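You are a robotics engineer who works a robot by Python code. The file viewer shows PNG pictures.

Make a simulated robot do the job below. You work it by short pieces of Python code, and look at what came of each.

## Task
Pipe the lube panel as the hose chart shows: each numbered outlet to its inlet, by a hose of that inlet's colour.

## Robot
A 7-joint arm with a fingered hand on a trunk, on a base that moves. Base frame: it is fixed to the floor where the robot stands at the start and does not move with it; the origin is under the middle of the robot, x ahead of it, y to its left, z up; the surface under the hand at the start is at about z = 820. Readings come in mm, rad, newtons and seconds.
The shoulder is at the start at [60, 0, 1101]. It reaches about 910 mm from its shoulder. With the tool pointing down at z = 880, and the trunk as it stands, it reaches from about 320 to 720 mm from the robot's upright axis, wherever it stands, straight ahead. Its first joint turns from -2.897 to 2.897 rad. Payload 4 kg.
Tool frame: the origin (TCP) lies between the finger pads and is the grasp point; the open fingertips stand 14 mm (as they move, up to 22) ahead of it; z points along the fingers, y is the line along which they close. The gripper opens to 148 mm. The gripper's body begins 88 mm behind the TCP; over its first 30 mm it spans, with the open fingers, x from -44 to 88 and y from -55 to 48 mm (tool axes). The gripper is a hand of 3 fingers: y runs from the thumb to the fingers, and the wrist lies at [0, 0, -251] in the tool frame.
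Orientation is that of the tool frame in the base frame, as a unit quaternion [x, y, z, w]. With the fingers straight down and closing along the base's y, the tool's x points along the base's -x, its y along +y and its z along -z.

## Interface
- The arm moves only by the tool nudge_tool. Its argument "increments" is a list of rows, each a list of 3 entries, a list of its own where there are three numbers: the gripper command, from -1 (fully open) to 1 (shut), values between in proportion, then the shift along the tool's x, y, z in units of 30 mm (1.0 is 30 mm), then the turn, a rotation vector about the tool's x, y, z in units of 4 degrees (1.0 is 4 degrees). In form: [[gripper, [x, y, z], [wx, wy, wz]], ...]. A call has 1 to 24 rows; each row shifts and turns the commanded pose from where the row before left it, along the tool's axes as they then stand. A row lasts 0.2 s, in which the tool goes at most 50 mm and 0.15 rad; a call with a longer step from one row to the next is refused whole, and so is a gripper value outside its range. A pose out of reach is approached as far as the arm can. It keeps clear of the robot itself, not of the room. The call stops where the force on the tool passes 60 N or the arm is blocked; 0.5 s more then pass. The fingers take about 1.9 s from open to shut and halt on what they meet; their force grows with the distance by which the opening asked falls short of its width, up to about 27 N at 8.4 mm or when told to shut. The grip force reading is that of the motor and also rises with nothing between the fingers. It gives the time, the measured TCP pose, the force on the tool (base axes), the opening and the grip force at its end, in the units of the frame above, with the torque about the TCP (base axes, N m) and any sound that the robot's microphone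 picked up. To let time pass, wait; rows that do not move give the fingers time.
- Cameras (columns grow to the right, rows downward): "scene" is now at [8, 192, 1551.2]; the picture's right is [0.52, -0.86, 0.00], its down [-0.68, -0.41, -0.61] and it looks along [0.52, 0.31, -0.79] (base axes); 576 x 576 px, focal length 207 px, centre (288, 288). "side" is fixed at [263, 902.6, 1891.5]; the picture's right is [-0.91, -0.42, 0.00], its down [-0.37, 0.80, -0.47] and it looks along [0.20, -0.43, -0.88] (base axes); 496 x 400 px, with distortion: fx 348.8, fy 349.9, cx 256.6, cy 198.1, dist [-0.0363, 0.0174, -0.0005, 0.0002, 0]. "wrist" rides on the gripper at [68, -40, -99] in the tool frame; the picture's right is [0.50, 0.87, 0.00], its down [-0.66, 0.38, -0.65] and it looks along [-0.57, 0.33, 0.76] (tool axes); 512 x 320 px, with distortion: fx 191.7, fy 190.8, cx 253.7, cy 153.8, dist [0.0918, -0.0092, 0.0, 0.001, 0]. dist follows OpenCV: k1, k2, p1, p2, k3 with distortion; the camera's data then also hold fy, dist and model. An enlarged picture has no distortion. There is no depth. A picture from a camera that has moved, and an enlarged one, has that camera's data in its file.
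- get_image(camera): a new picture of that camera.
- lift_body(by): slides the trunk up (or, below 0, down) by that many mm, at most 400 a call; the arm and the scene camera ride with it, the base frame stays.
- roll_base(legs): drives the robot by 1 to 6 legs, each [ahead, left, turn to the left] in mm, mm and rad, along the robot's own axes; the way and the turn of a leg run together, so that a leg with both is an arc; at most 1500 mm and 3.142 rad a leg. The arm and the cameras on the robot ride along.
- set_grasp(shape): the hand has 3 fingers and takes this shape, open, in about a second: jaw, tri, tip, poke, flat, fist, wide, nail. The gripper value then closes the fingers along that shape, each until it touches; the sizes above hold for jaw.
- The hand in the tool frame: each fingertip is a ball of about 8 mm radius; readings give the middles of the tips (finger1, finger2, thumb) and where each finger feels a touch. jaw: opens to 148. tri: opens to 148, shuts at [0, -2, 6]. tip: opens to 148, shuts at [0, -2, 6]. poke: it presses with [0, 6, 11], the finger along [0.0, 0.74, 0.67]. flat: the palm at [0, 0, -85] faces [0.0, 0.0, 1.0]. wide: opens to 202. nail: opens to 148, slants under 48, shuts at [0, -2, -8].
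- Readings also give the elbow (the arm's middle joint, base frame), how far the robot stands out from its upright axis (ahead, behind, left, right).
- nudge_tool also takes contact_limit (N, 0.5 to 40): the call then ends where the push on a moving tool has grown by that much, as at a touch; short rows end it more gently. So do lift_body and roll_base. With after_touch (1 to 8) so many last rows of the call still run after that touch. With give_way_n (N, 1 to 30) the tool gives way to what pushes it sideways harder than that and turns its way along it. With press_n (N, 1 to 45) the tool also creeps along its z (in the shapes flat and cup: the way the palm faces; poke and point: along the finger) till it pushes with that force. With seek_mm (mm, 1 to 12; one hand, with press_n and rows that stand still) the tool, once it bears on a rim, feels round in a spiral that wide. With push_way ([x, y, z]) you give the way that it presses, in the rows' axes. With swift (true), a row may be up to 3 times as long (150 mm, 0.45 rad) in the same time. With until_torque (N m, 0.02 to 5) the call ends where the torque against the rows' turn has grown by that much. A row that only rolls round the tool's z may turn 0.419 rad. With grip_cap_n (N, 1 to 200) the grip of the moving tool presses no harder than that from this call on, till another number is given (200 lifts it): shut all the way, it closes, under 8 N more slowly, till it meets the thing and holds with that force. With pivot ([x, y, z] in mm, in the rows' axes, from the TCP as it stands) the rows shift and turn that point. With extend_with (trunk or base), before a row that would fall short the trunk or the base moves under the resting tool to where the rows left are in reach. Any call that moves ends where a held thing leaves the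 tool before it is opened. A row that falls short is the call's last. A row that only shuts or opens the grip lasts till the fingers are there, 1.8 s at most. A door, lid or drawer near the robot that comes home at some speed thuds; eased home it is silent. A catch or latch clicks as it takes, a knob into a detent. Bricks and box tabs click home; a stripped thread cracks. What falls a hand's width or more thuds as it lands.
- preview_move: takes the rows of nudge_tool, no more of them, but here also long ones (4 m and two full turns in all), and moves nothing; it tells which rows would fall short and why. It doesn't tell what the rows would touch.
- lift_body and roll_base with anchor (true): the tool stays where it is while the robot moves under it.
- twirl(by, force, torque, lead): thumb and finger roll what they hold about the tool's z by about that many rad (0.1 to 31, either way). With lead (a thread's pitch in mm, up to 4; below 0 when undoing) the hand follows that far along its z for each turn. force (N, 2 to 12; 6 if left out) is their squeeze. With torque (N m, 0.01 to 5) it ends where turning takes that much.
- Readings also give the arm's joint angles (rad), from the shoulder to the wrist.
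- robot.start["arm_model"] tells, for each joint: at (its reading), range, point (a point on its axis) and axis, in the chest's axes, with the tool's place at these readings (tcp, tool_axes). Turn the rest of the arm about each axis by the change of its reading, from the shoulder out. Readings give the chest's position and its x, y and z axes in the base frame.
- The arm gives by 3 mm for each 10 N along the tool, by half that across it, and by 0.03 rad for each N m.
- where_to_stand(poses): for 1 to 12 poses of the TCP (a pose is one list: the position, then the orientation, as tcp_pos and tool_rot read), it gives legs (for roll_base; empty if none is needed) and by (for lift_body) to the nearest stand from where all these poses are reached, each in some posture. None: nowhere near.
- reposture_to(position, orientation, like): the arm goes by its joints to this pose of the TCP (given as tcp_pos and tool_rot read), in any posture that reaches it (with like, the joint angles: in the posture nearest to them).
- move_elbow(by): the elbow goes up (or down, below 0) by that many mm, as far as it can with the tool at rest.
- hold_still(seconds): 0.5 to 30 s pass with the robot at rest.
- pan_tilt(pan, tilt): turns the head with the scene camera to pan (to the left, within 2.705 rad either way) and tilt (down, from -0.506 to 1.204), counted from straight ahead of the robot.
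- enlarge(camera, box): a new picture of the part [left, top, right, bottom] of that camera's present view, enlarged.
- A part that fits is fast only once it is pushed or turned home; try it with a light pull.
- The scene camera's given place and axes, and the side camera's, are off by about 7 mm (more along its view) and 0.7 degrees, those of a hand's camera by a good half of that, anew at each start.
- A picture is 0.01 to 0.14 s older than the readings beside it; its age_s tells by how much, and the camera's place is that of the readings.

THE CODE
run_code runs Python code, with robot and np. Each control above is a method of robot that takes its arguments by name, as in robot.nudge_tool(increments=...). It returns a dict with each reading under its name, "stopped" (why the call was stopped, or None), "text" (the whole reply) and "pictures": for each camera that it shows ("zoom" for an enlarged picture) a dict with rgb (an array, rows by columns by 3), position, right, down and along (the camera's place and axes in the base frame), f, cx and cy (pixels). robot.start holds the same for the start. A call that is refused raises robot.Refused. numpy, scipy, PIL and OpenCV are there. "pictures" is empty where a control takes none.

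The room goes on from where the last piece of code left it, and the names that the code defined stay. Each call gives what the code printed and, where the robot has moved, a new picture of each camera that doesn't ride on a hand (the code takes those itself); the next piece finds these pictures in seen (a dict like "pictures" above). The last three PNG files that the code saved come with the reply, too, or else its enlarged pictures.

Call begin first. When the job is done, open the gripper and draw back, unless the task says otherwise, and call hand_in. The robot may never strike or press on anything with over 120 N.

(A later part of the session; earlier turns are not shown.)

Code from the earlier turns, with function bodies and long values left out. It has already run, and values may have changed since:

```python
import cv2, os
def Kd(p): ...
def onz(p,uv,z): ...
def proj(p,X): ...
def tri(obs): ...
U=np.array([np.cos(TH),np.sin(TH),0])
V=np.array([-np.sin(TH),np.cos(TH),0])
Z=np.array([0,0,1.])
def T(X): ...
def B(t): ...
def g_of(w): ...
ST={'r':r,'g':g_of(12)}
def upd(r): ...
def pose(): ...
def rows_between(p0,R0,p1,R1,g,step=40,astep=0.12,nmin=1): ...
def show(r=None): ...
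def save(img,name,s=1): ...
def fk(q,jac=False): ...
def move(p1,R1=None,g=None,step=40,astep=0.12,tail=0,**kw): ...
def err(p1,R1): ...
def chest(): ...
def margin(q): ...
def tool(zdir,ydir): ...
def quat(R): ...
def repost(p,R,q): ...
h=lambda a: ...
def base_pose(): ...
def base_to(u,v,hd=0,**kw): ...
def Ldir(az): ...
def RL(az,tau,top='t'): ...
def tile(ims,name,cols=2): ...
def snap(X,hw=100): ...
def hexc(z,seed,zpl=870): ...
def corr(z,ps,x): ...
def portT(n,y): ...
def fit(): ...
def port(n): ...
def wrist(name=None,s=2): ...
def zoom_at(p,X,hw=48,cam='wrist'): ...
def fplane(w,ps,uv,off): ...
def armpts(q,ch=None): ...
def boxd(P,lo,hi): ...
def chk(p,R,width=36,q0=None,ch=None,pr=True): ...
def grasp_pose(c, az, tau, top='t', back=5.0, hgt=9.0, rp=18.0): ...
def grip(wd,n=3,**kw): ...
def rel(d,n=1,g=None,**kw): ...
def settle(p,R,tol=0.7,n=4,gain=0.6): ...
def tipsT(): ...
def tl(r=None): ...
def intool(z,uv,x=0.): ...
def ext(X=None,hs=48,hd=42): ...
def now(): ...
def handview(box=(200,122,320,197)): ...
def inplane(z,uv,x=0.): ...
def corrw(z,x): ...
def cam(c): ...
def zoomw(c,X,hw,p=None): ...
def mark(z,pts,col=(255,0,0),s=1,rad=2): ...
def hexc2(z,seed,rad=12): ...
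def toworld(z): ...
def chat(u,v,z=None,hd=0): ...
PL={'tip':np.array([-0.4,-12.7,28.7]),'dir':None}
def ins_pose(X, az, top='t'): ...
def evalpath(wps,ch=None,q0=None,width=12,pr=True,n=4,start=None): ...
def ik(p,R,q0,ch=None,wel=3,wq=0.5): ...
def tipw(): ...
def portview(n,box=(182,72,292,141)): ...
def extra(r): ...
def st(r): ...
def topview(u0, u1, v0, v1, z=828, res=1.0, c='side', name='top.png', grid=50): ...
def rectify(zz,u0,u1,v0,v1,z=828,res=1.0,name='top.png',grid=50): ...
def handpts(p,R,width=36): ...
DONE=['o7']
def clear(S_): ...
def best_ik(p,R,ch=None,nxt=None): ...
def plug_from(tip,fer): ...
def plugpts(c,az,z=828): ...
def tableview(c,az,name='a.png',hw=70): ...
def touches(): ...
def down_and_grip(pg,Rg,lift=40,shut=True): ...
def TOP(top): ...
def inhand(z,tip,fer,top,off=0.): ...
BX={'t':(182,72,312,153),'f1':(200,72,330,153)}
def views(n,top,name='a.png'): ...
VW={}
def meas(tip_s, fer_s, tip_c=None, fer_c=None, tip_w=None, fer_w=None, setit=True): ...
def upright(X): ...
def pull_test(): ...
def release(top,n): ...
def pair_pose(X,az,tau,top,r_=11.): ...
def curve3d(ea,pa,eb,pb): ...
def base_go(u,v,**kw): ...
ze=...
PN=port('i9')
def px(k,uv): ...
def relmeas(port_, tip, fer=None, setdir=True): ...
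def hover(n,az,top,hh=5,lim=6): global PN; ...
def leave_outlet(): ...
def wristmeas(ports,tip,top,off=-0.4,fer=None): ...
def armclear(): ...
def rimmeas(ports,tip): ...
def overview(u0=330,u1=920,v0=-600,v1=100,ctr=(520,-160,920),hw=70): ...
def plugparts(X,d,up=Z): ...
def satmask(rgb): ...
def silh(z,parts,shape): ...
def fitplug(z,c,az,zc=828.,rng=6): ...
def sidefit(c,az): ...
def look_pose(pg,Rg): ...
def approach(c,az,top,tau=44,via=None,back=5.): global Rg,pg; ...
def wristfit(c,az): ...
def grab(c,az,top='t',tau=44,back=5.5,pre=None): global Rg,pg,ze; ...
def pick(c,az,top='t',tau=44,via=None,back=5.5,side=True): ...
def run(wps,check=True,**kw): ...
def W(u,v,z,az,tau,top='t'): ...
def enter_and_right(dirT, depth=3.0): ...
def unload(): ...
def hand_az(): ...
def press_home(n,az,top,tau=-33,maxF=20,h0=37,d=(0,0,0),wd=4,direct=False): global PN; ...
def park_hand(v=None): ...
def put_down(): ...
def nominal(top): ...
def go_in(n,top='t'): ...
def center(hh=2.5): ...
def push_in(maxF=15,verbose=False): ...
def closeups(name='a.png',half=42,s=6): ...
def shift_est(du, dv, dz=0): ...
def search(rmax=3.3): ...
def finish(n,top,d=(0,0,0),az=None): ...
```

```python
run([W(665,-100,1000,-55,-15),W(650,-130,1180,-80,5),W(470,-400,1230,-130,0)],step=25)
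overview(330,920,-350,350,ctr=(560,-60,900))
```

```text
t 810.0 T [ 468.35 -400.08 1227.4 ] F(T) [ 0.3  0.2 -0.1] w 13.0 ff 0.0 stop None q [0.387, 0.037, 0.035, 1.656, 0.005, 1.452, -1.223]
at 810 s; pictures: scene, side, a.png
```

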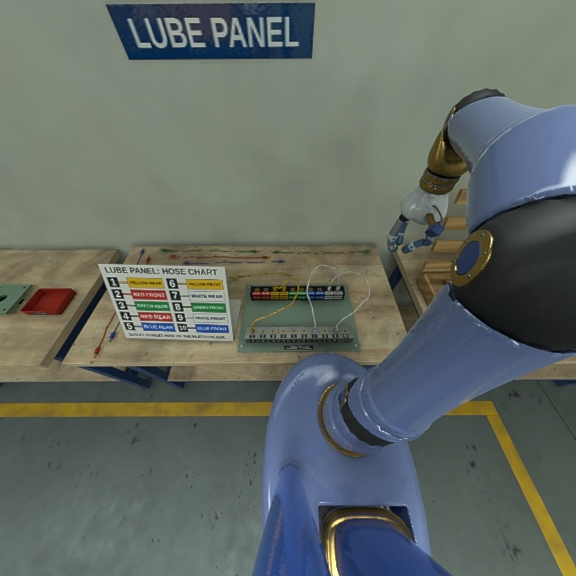

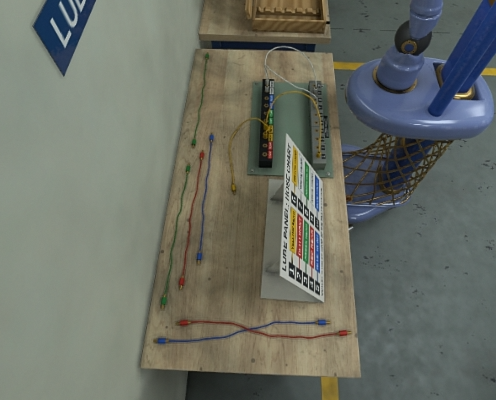

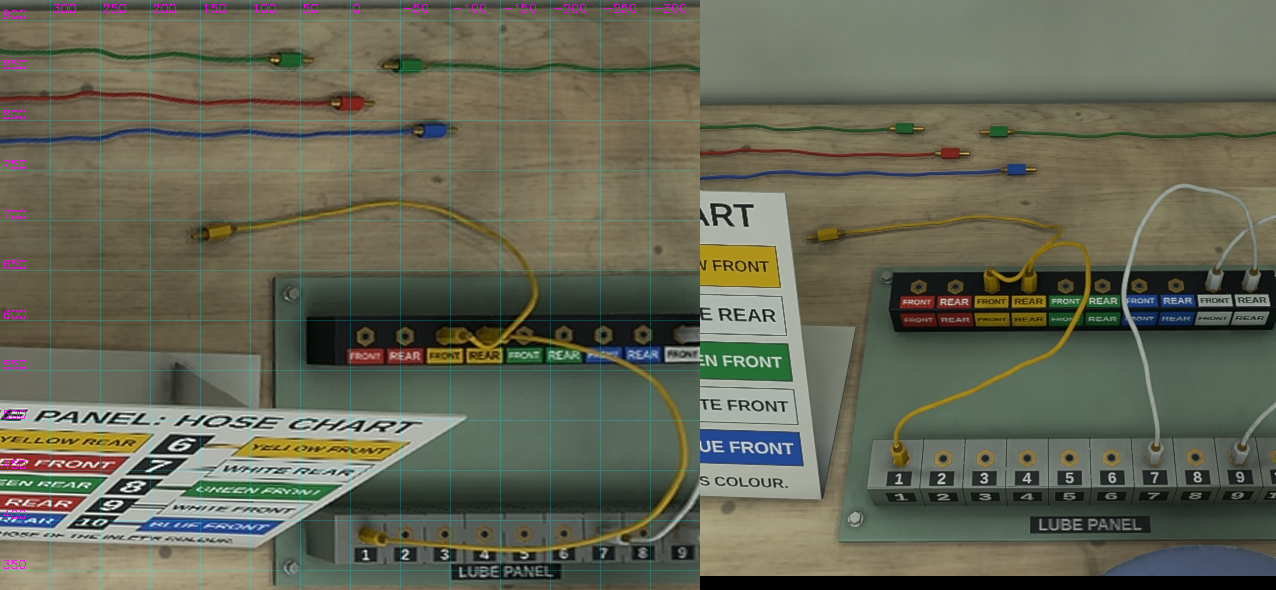

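```python
base_go(58,-200)
pick((688,135),100,'t',via=(620,0,1220))
run([W(690,90,1000,100,45),W(650,10,1170,100,55),W(600,-45,1270,100,60)],step=18)
p,R=pose();r=rel(Z*40,8,contact_limit=2);show();now();tl()
e1=zoomw('scene',B([580,-60,1020]),80);e2=zoomw('side',port('i3')+Z*50,30);tile([e1,e2],'b.png')
```

```text
base (array([  58.06, -198.75, 1147.2 ]), np.float64(-0.09742559297451983)) None [133.9, -161.9, 0.39]
side fit [687.81 134.68] 100.4 q 0.80
[688. 132. 970.] [-0.26  1.11  0.    0.94  0.84  1.19  1.28] m 0.59 e 0.4 {}
[688. 132. 840.] [-0.26  1.37  0.    0.82  0.89  1.09  1.16] m 0.69 e 0.6 {'h_table': 0, 'h_plate': 14}
t 819.4 T [717.32 120.25 878.4 ] F(T) [ 0.15  0.37 -0.2 ] w 39.6 ff 0.1 stop None q [-0.211, 1.415, 0.084, 0.593, 0.735, 1.206, 1.314]
{'plugs': 99}
wrist fit [687.84 135.76] 101.5 q 0.89 shift [0.04 1.08]
down [-0.27  0.43  0.53] [-0.16  0.39  0.9 ] [[700.3, 138.0, 821.4], [675.1, 132.4, 821.7], None] tips z [829.29 830.21 850.39]
held: w 5.6 ff 26.9 [[10.5, 3.7, 4.5], [-10.8, 5.2, 4.7], [-0.3, 0.1, 2.2]] [[5.8, 6.4, 9.5], [-6.5, 5.9, 10.8], [0.1, 2.4, 5.7]] None
t 840.2 T [ 601.38  -48.86 1269.2 ] F(T) [-0.59  0.14 -0.1 ] w 5.6 ff 27.0 stop None q [0.239, 0.536, 0.195, 1.232, 0.911, 1.676, 1.293]
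t 842.3 T [ 602.36  -47.53 1309.6 ] F(T) [-0.2  0.3  0.1] w 5.6 ff 27.2 stop None q [0.234, 0.534, 0.202, 1.112, 0.925, 1.74, 1.396]
  tips [[9.8, 4.8, 4.9], [-10.8, 5.2, 4.7], [-0.1, 1.5, 0.8]] touch [[5.3, 5.7, 9.8], [-6.6, 5.6, 11.3], None] []
at 843 s; pictures: scene, side, a.png, b.png
```

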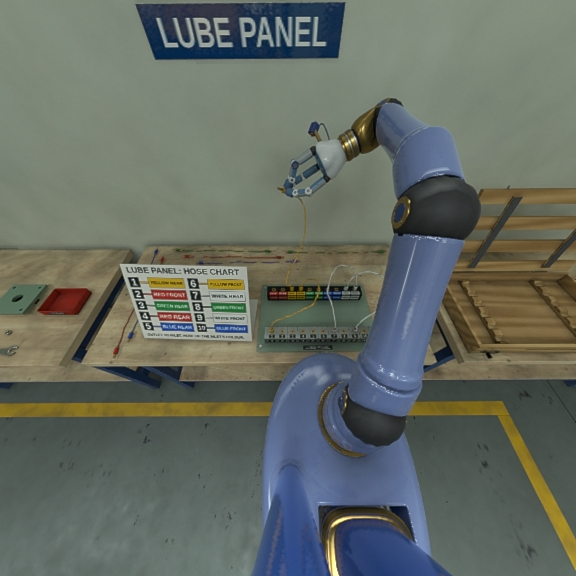

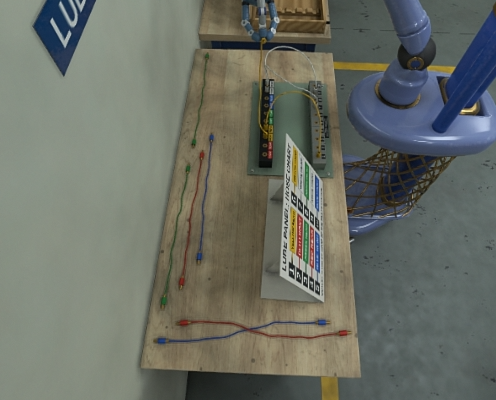

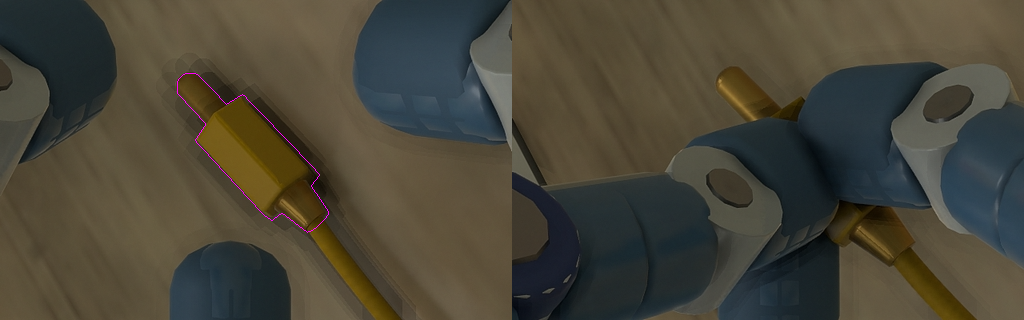

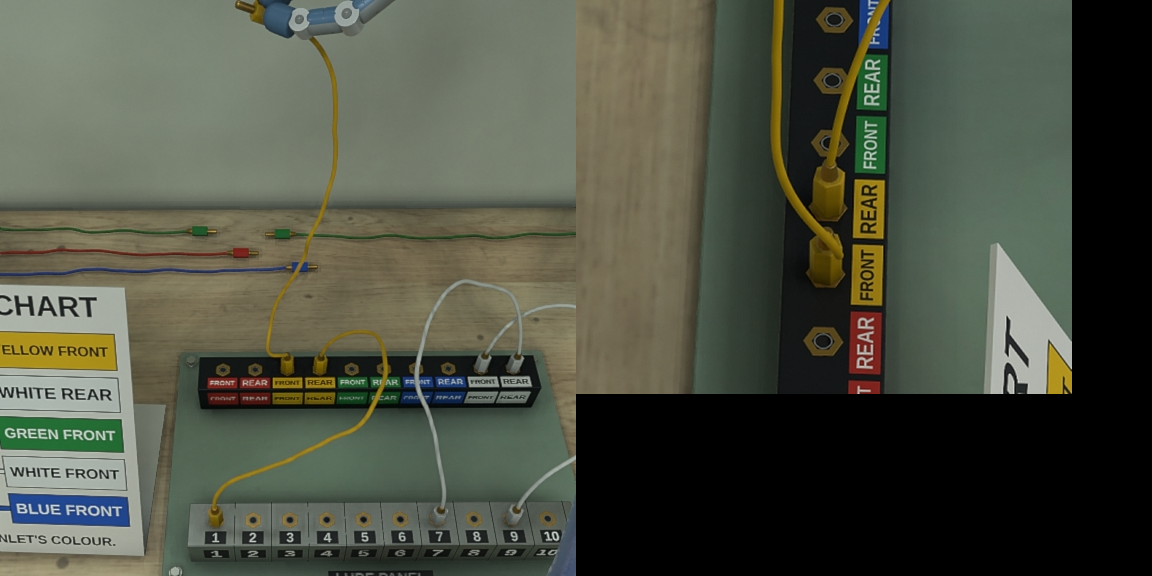

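```python
run([W(590,-45,1315,85,95)],step=10)
r=rel(Z*70,14,contact_limit=2);show();now();tl()
e1=zoomw('scene',B([580,-60,1120]),90);e2=zoomw('scene',port('i3')+Z*50,24);tile([e1,e2],'b.png')
```

```text
t 844.7 T [ 590.89  -44.4  1315.1 ] F(T) [-0.94 -0.69 -0.2 ] w 5.6 ff 27.4 stop None q [0.436, 0.428, 0.298, 1.742, 1.503, 1.616, 0.998]
t 847.3 T [ 590.07  -45.58 1356.7 ] F(T) [-0.64 -0.49 -1.7 ] w 5.6 ff 27.5 stop stopped in row 10: the force on the tool changed by as much as was asked; the commanded pose now lies on the row's line, as far along as the tool got q [0.443, 0.379, 0.304, 1.676, 1.518, 1.623, 1.114]
  tips [[9.8, 4.8, 4.9], [-10.8, 5.2, 4.7], [-0.1, 2.0, -0.2]] touch [[6.2, 7.0, 10.4], [-6.8, 6.9, 10.6], [0.0, 3.4, 5.9]] []
at 848 s; pictures: scene, side, b.png
```

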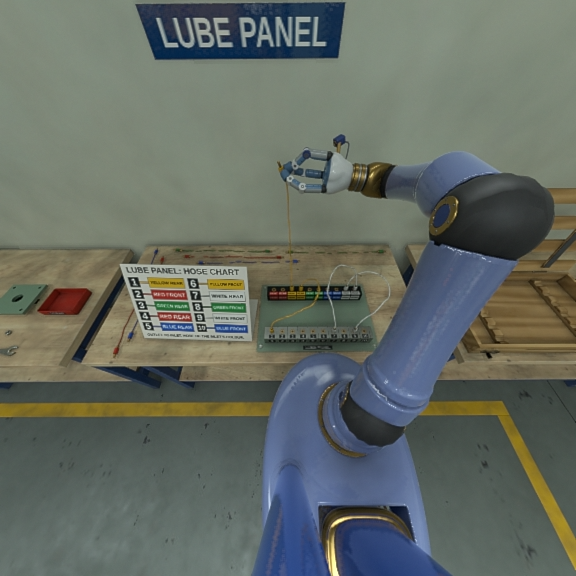

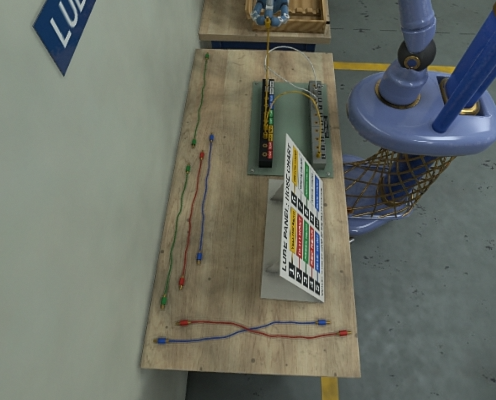

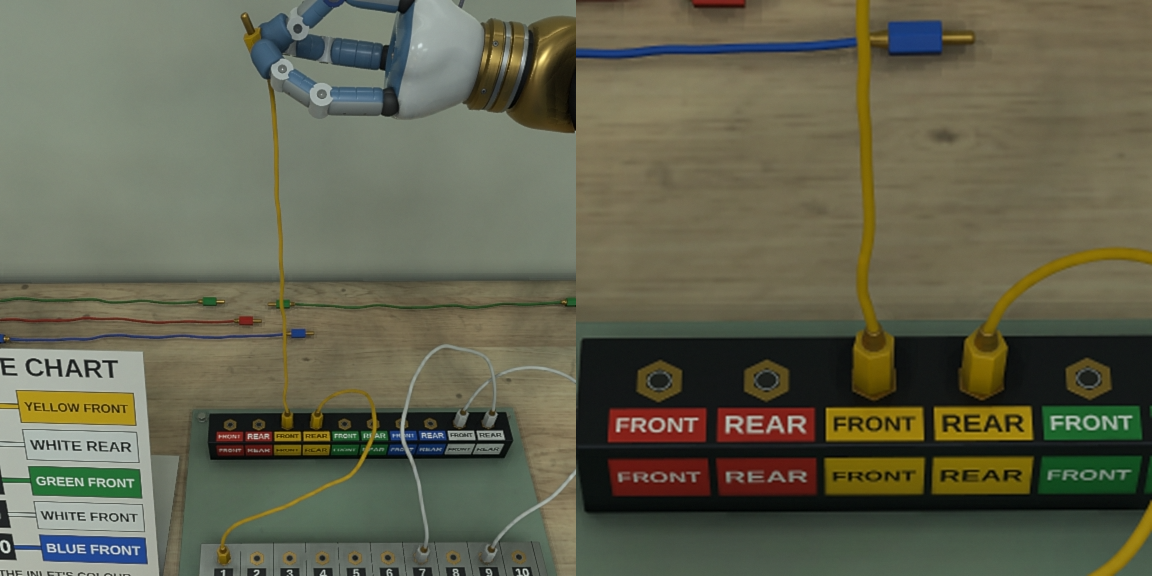

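```python
run([W(570,-55,1320,90,85),W(520,-90,1260,120,45),W(440,-150,1170,160,0)],step=20)
base_go(-10,-565,anchor=True);upd(robot.pan_tilt(pan=0.5,tilt=0.95))
run([W(385,-172,1040,180,-35),W(380,-174,965,180,-47)],step=20);now();tl()
ze=handview((192,95,312,170));e1=zoomw('scene',B([500,-130,950]),60);tile([ze,e1],'a.png')
```

```text
STOP stopped in row 9: the held thing left the tool; the commanded pose is now the measured one
t 854.3 T [ 521.04  -90.48 1262.4 ] F(T) [-0.32  0.78 -0.3 ] w 0.1 ff 27.2 stop stopped in row 9: the held thing left the tool; the commanded pose is now the measured one q [0.257, 0.412, 0.234, 1.299, 0.609, 1.85, 1.087]
Traceback (most recent call last):
  File "code93", line 2, in <module>
    run([W(570,-55,1320,90,85),W(520,-90,1260,120,45),W(440,-150,1170,160,0)],step=20)
    ~~~^^^^^^^^^^^^^^^^^^^^^^^^^^^^^^^^^^^^^^^^^^^^^^^^^^^^^^^^^^^^^^^^^^^^^^^^^^^^^^^
  File "code69", line 11, in run
    if r['stopped'] or np.linalg.norm(e_[0])>12 or np.linalg.norm(r['ft_force'])>5: show();raise RuntimeError('off path %s'%(e_,))
                                                                                           ^^^^^^^^^^^^^^^^^^^^^^^^^^^^^^^^^^^^^^^
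RuntimeError: off path (array([ 1. , -0.5,  2.4]), np.float64(1.5))
at 854 s; pictures: scene, side
```

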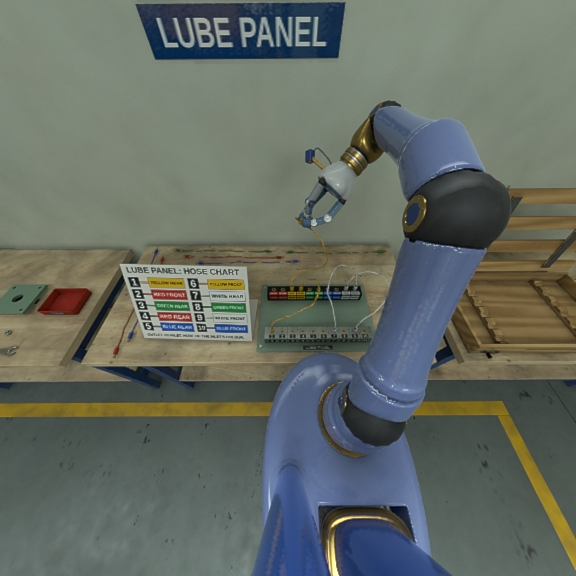

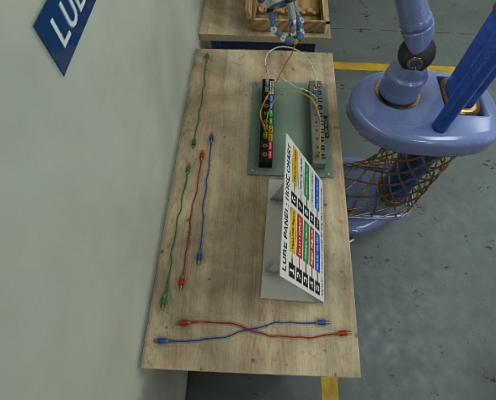

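```python
print(ST['r']['text']);ze=handview((172,85,332,185));e1=zoomw('scene',pose()[0],26);e2=zoomw('side',pose()[0],30);e3=zoomw('scene',B([520,-90,1000]),70);tile([e1,e3,ze,e2],'a.png')
```

```text
time: 854.3
tcp_pos: [516.0, 115.8, 1262.4]
tool_rot: [0.828, 0.401, -0.168, -0.354]
ft_force: [-0.6, 0.6, -0.3]
moment: [0.02, -0.02, 0.01]
grip_width: 0.1
finger_force: 27.2
shape: tri
fingertips: [[7.2, -4.9, 0.4], [-11.4, -10.8, 0.3], [0.3, 15.4, -8.2]]
touch: [[3.6, -6.2, 6.5], [-7.6, -8.9, 7.1], -]
joint angles: [0.257, 0.412, 0.234, 1.299, 0.609, 1.85, 1.087]
elbow: [348.4, -111.1, 1444.6]
joints allow a turn about the tool's z of: [1.92, -5.236]
trunk travel left (down, up): [-582.0, 8.0]
robot x, y, heading: [134.0, -162.1, 0.39]
stands out: [601.0, 333.0, 329.0, 301.0]
chest position: [129.7, -161.2, 1147.2]
chest axes: [[0.9245, 0.3811, -0.0001], [-0.3811, 0.9245, -0.0002], [0.0, 0.0002, 1.0]]
head pan, tilt: [0.0, 0.948]
stopped in row 9: the held thing left the tool; the commanded pose is now the measured one
at 855 s; pictures: a.png
```

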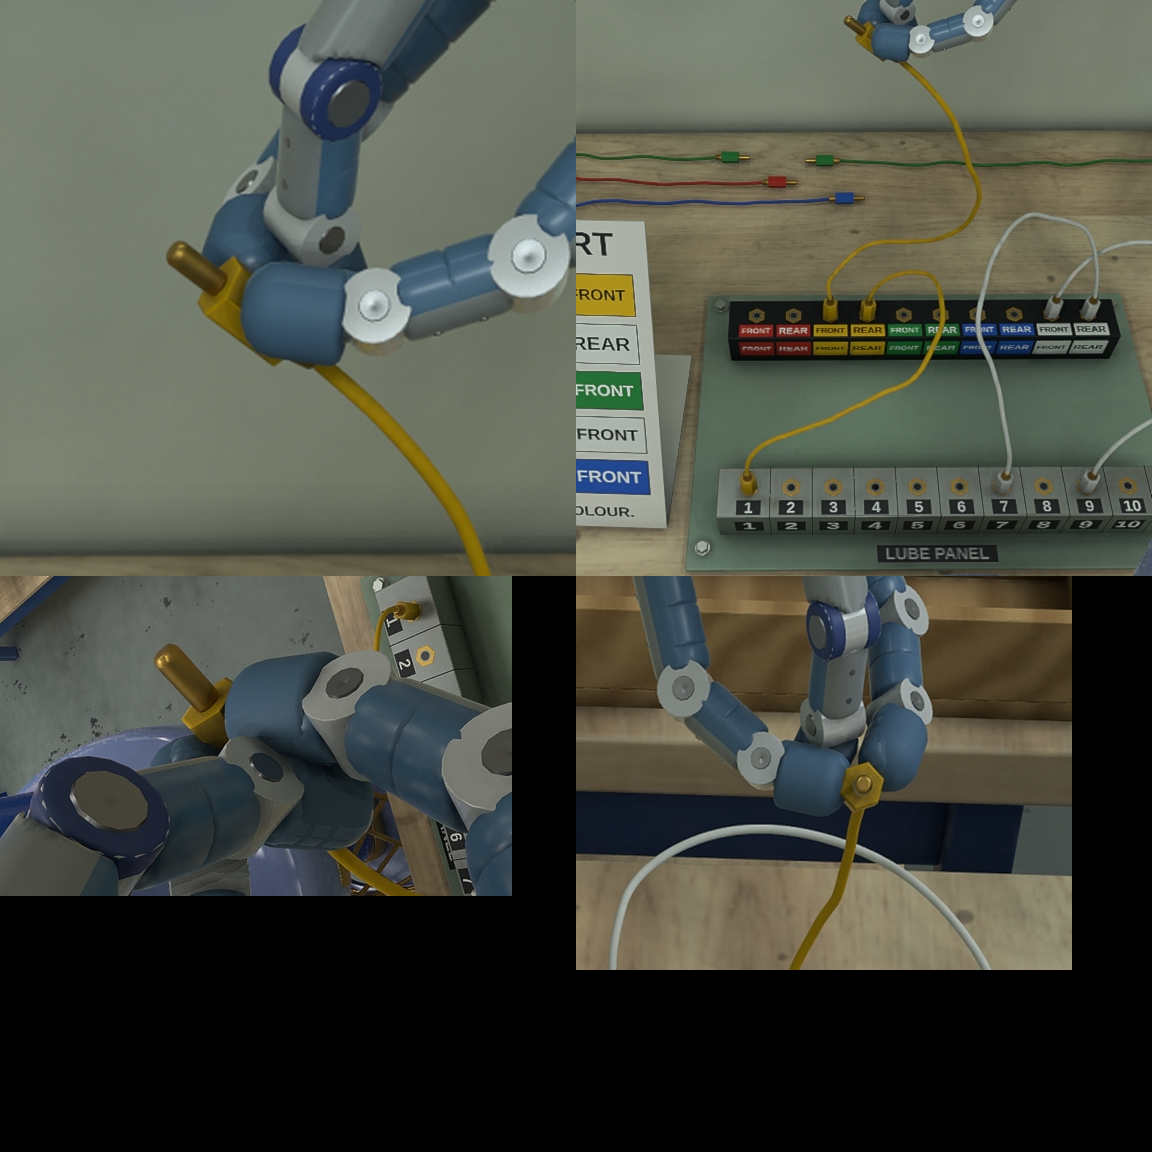

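```python
run([W(610,-50,1190,112,42),W(690,30,1020,100,38),W(705,120,880,92,32)],step=12);tl()
r=rel(-Z*60,24,contact_limit=2.5);show();tl();print(tipsT())
e2=zoomw('side',pose()[0],24);ze=handview((172,85,332,185));tile([ze,e2],'a.png')
```

```text
t 865.1 T [706.49 121.81 881.6 ] F(T) [-0.09  0.58 -0.5 ] w 0.1 ff 26.6 stop None q [-0.269, 1.213, 0.093, 0.904, 0.565, 0.956, 1.513]
  tips [[5.5, -4.6, 1.0], [-12.4, -11.7, 1.0], [0.3, 15.4, -8.2]] touch [[2.7, -6.9, 4.6], [-8.3, -10.9, 7.6], None] []
t 869.9 T [707.06 119.52 834.6 ] F(T) [ 0.15 -0.17 -0.4 ] w 0.1 ff 26.9 stop stopped in row 21: the force on the tool changed by as much as was asked; the commanded pose now lies on the row's line, as far along as the tool got q [-0.265, 1.316, 0.099, 0.848, 0.571, 0.918, 1.48]
  tips [[6.1, -5.9, 0.4], [-11.8, -13.2, -0.8], [0.3, 15.4, -8.2]] touch [[3.6, -8.0, 5.0], [-8.0, -11.0, 6.9], None] []
[[712.98 124.95 837.37]
 [694.9  129.86 842.31]
 [707.98 102.13 833.39]]
at 870 s; pictures: scene, side, a.png
```

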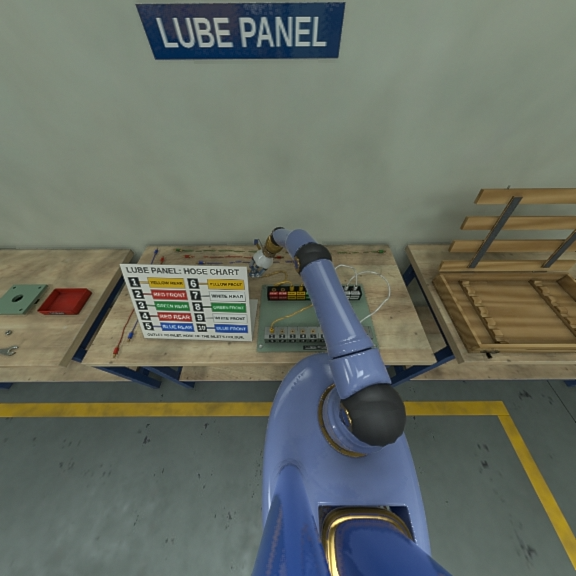

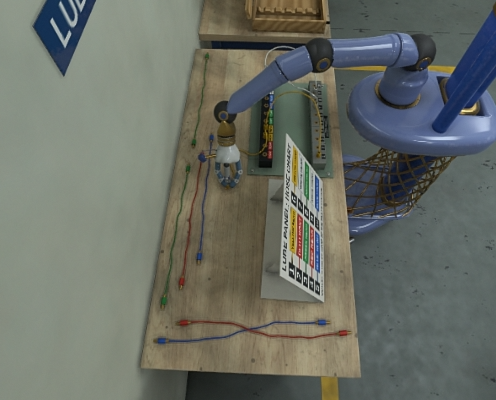

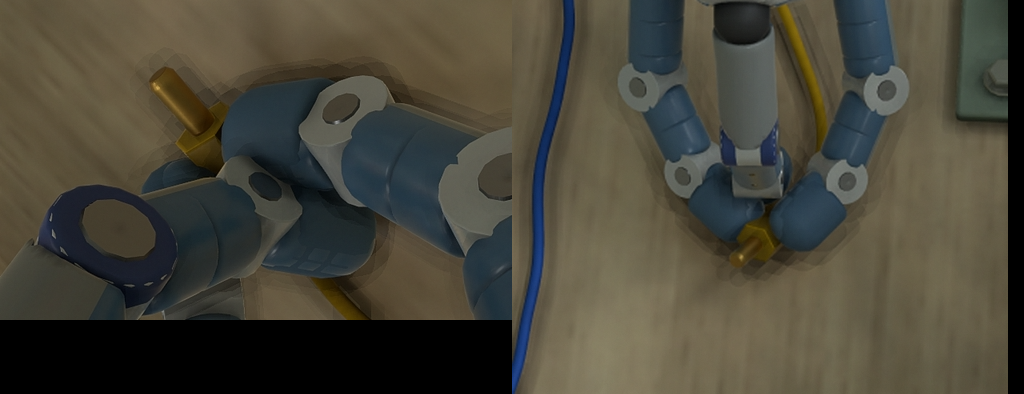

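```python
rel(Z*5,1);grip(16,2);grip(30,2);tl();rel(Z*45,3)
run([W(690,60,1020,95,30),W(600,-100,1220,100,10)],step=25)
_=topview(560,860,-250,300,res=.7,name='a.png')
```

```text
tips [[20.1, 11.0, 4.8], [-21.0, 11.0, 6.1], [0.5, -23.7, 5.6]] touch [[16.0, 15.4, 14.6], [-16.4, 13.3, 14.9], None] []
t 881.3 T [ 603.09  -99.35 1222.8 ] F(T) [-0.11  0.26 -0.7 ] w 29.4 ff 0.1 stop None q [-0.171, 0.422, -0.082, 1.168, 0.208, 1.567, 1.484]
at 881 s; pictures: scene, side, a.png
```

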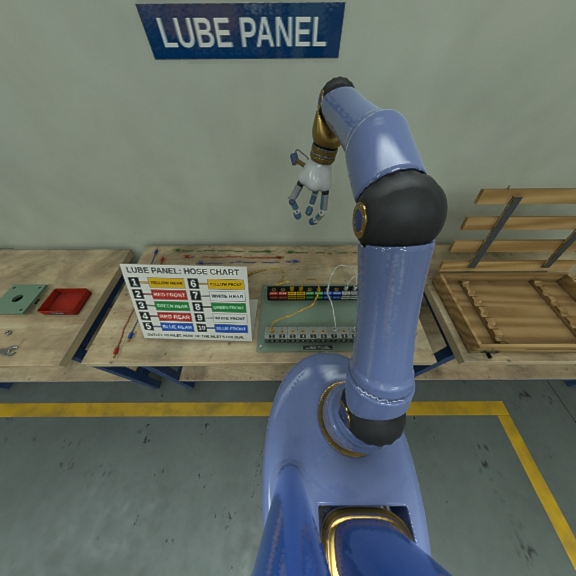

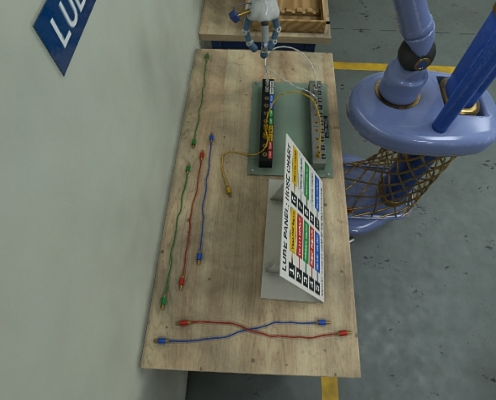

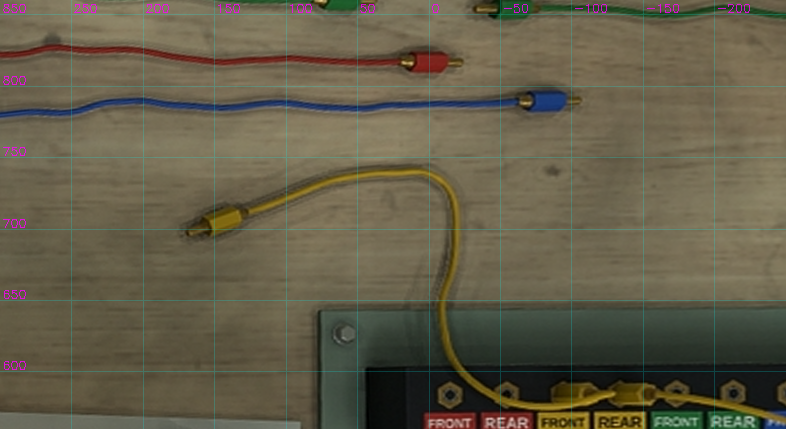

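```python
GW={'w':1.0}
def down_and_grip(pg,Rg,lift=40,shut=True):
    grip(28,2)
    p,R=pose();move(pg+Z*12,Rg,step=8);e=settle(pg+Z*8,Rg,tol=.8)
    r=rel(-Z*5,3,contact_limit=3)
    grip(22,2)
    r=rel(-Z*8,6,contact_limit=2.5)
    print('down',T(pose()[0]-pg),T(r['ft_force']),touches(),'tips z',tipsT()[:,2])
    if not shut: return
    grip(GW['w'],3);r=grip(GW['w'],3)
    r=rel(Z*8,3);r=rel(Z*(lift-8),4);r=grip(GW['w'],6)
    print('held: w',r['grip_width'],'ff',r['finger_force'],r['fingertips'],r.get('touch'),r['stopped'])
base_go(60,-110)
pick((705,146),107,'t',tau=42,via=(600,20,1220))
```

```text
base (array([  60.1 , -108.89, 1148.3 ]), np.float64(0.09518255151249587)) None [95.6, -77.3, 0.396]
side fit [705.23 146.39] 109.6 q 0.81
[706. 144. 970.] [-0.15  1.24 -0.    0.66  0.72  1.46  1.21] m 0.40 e 0.7 {}
[706. 144. 840.] [-0.14  1.52 -0.    0.48  0.73  1.37  1.14] m 0.45 e 1.7 {'h_table': 0}
t 888.9 T [720.5  141.77 924.3 ] F(T) [ 0.51  0.44 -0.8 ] w 38.7 ff 0.0 stop None q [-0.124, 1.463, 0.098, 0.302, 0.621, 1.55, 1.306]
{'wall': 89, 'chart': 90, 'plugs': 99}
wrist fit [710.66 122.06] 116.1 q -0.19 shift [  5.44 -24.33]
CHECK
at 889 s; pictures: scene, side, a.png
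```

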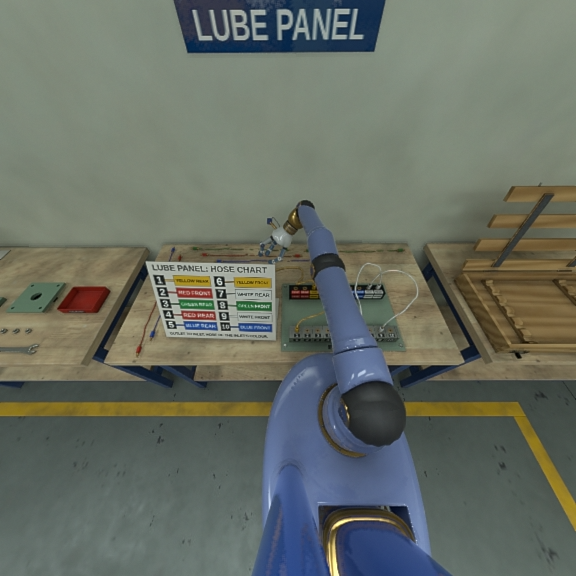

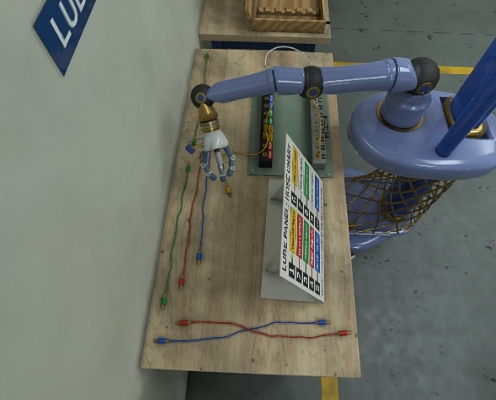

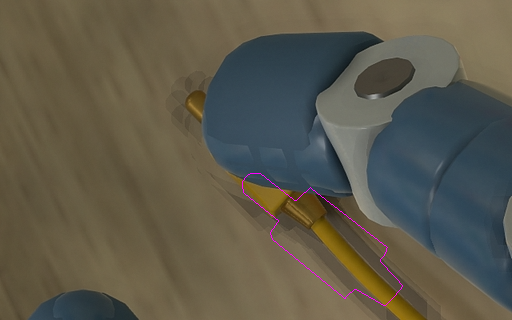

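```python
pg,Rg=grasp_pose((705.2,147.0),107,41,'t',back=5.5,hgt=8.5)
move(pg+Z*60,Rg,step=12);print(err(pg+Z*60,Rg))
grab((705.2,147.0),107,'t',41);show()
```

```text
(array([ 1.6, -0.4, -0.6]), np.float64(0.4))
down [-0.   -0.15 -0.53] [-0.33 -1.05  1.5 ] [None, [692.8, 140.4, 819.2], None] tips z [829.11 828.13 847.56]
held: w 5.8 ff 27.1 [[10.0, 5.1, 4.8], [-11.9, 4.6, 5.3], [-0.6, -1.2, 2.3]] [[5.4, 7.2, 11.4], [-5.4, 5.8, 10.6], [0.1, 0.9, 7.6]] None
t 904.2 T [706.79 144.74 879.3 ] F(T) [0.28 0.42 0.1 ] w 5.8 ff 27.1 stop None q [-0.113, 1.339, 0.108, 0.691, 0.63, 1.3, 1.183]
at 904 s; pictures: scene, side, a.png
```

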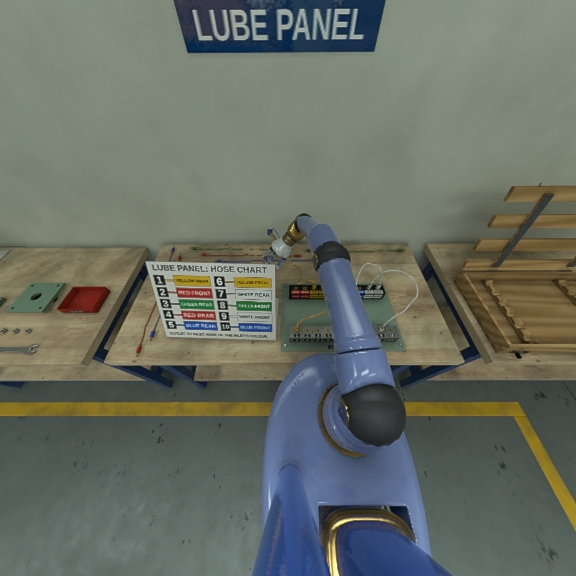

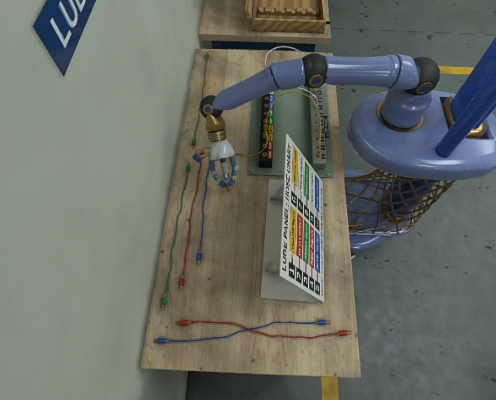

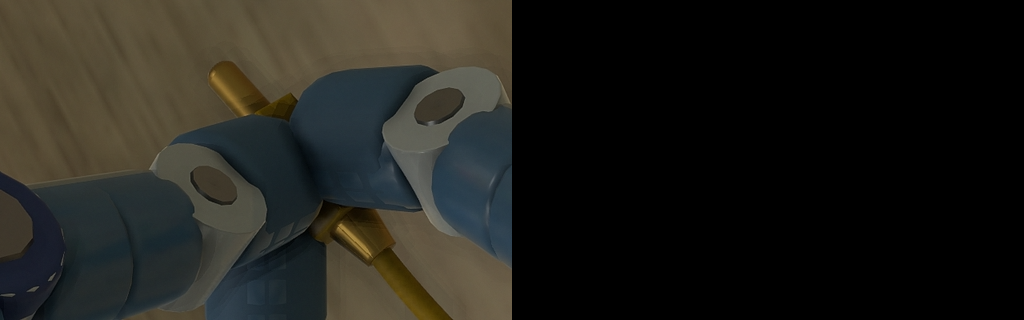

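```python
PL['tip'],PL['dir']=inhand(ze,(217,68),(383,256),'t',off=-0.4)
run([W(690,80,1000,105,30),W(620,-20,1130,115,15),W(510,-110,1170,140,0),W(440,-150,1140,160,-10)],step=25);tl()
base_go(-10,-565,anchor=True);upd(robot.pan_tilt(pan=0.5,tilt=0.95));tl()
run([W(385,-172,1030,180,-35),ins_pose(port('o6')+Z*40,180,'t')],step=20)
hover('o6',180,'t')
```

```text
tip [ -0.4  -11.56  28.73] len 44.1 angle 45.5
t 911.2 T [ 440.05 -150.13 1142.1 ] F(T) [ 0.75 -0.53 -0.7 ] w 5.8 ff 27.0 stop None q [-0.052, -0.199, -0.126, 2.183, -0.091, 0.991, 0.321]
  tips [[10.0, 5.1, 4.8], [-11.9, 4.6, 5.3], [0.1, -0.4, 1.4]] touch [[6.1, 7.5, 10.8], [-6.7, 6.2, 11.7], [0.5, 1.0, 7.3]] []
base (array([  32.76, -107.74, 1149.3 ]), np.float64(0.02069469774581255)) None [69.2, -86.5, 0.39]
base (array([  -9.87, -556.38, 1150.2 ]), np.float64(0.013207594433932714)) None [204.2, -519.8, 0.394]
  tips [[10.0, 5.1, 4.8], [-11.9, 4.6, 5.3], [0.1, -0.4, 1.4]] touch [[6.7, 6.4, 11.0], [-6.2, 5.5, 10.7], [-0.9, 1.3, 7.1]] []
t 926.7 T [ 383.7  -174.31  939.1 ] F(T) [ 0.15 -0.17  0.1 ] w 5.5 ff 26.5 stop None q [-1.229, 0.667, -0.059, 2.011, -1.422, 0.681, 2.445]
(array([-0.1,  0.6,  1. ]), np.float64(0.3))
t 931.5 T [ 382.03 -173.39  905.6 ] F(T) [ 0.33 -0.25 -0.7 ] w 5.5 ff 27.2 stop None q [-1.248, 0.759, -0.075, 1.995, -1.501, 0.668, 2.566]
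  tips [[9.0, 5.9, 5.5], [-11.9, 4.6, 5.3], [-0.4, 1.3, 1.0]] touch [[5.6, 6.8, 9.8], [-7.8, 5.7, 11.0], [-0.8, 2.8, 6.7]] []
[0.01 0.63 5.88]
at 932 s; pictures: scene, side, a.png
```

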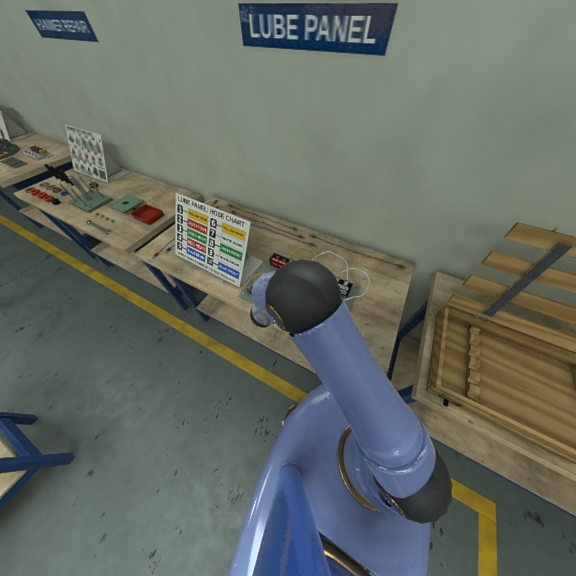

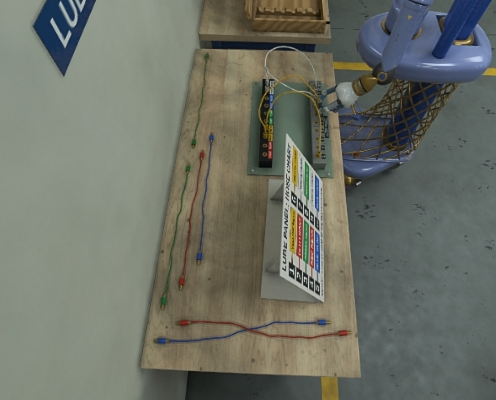

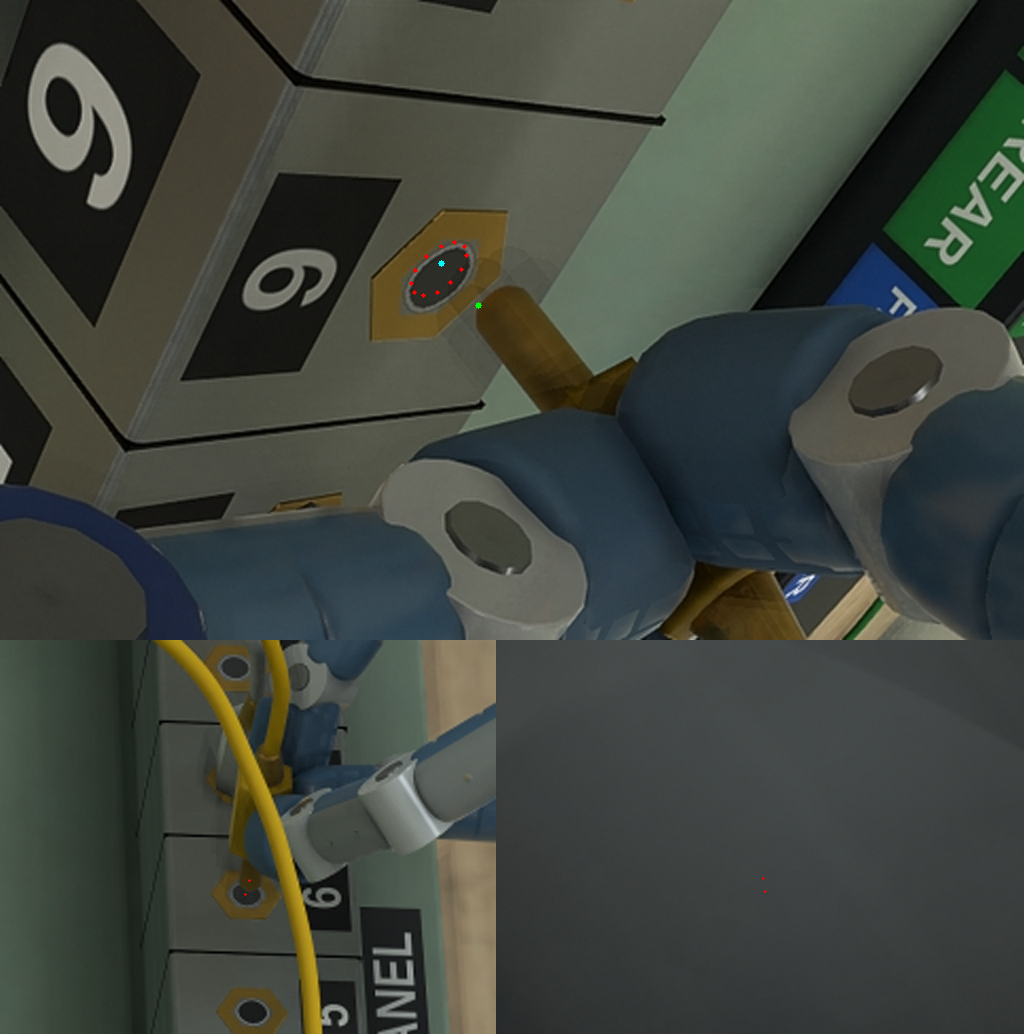

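```python
relmeas({'s':(246,894),'w':(440,275)},{'s':(249,882),'w':(494,302)})
center(2.0);closeups()
```

```text
tip [0.39 2.   6.54] [0.26, 0.26] was [0.01 0.63 5.88]
centre [0.2  0.15 1.2 ] 0
tip [0.3  0.11 1.2 ]
at 933 s; pictures: scene, side, a.png
```

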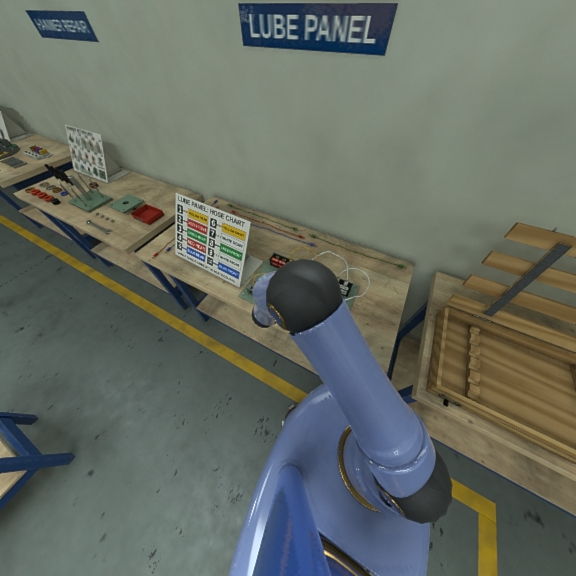

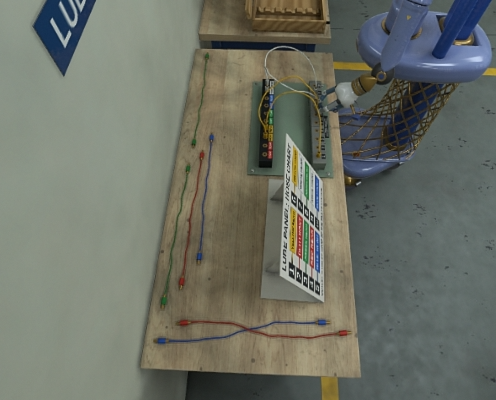

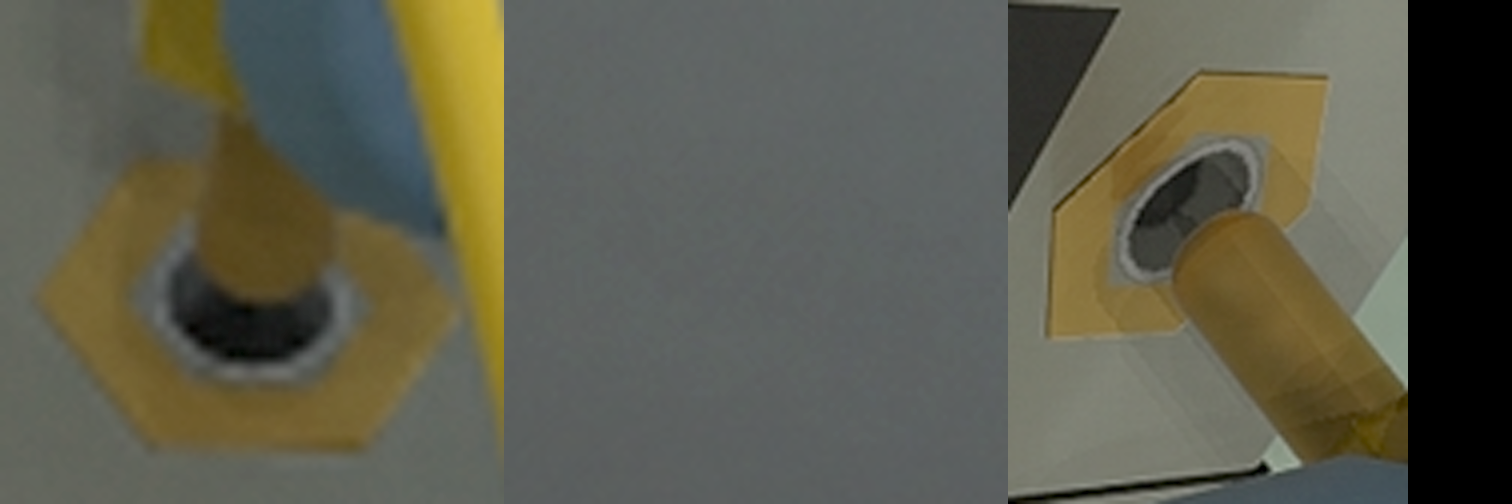

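```python
shift_est(-.4,-.1,1.5);finish('o6','t',az=180)
```

```text
rim 2.1:0.1 0.3:0.2 0.1:0.7 -0.8:-0.2 -2.1:2.3 -2.5:1.9 -2.3:4.7 [-1.11 -1.17 -2.31] [-0.41 -0.48  4.7 ]
found at 24 [-0.9   3.17  0.  ] [ 0.13  0.68 -4.95] [ 2.15 -3.16  2.6 ]
rim -5.2:5.6 -5.2:5.5 -5.7:8.4 [ 0.02  0.42 -5.71] [ 0.58 -1.21  8.4 ]
o6 rim ['o7', 'i10', 'i9', 'o9', 'i4', 'o1', 'i3'] {'plugs': 99}
at 952 s; pictures: scene, side, a.png
```

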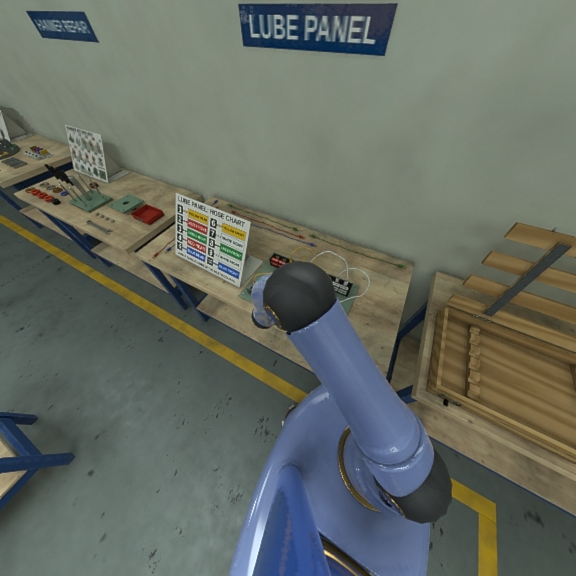

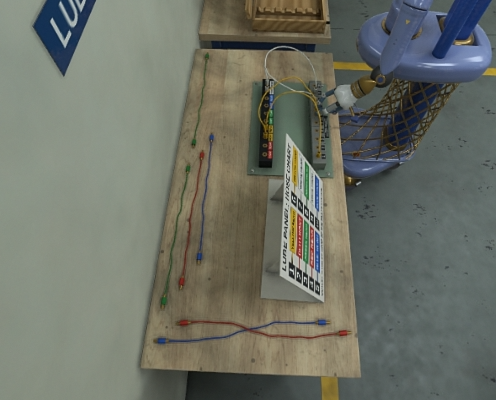

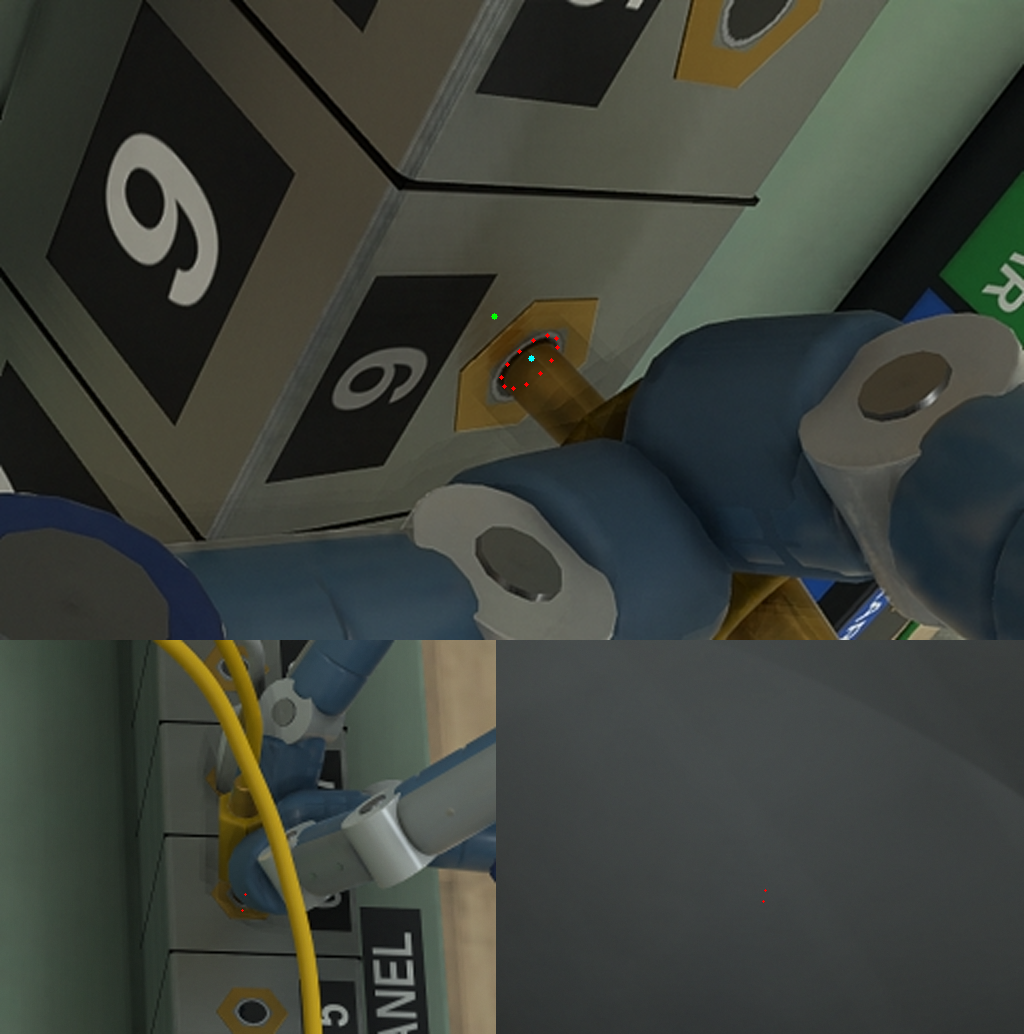

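```python
tl();rel(Z*1.5,1);print(T(ST['r']['ft_force']))
for i in range(4):
    r=rel(-U*1.2-V*0.2,1);print(T(tipw()-PN),T(r['ft_force']))
now();tl();views('o6','t')
```

```text
tips [[10.1, 7.2, 5.4], [-11.9, 4.6, 5.3], [0.9, 4.3, -0.9]] touch [[5.1, 7.9, 10.2], [-7.0, 7.6, 11.7], [-0.5, 4.7, 5.9]] []
[ 0.17 -1.69  3.6 ]
[-0.16  0.56 -5.73] [ 1.07 -2.39  4.7 ]
[-0.09 -0.79 -5.12] [ 2.22 -0.92  3.4 ]
[-2.34 -0.73 -6.02] [ 2.96 -0.69  3.4 ]
[-3.18 -0.92 -5.92] [ 3.89 -0.53  3.3 ]
  tips [[9.7, 5.5, 5.3], [-11.9, 4.6, 5.3], [0.9, 4.3, -0.9]] touch [[5.9, 6.4, 8.4], [-6.8, 6.7, 10.6], [-0.8, 4.5, 5.0]] []
at 955 s; pictures: scene, side, a.png
```

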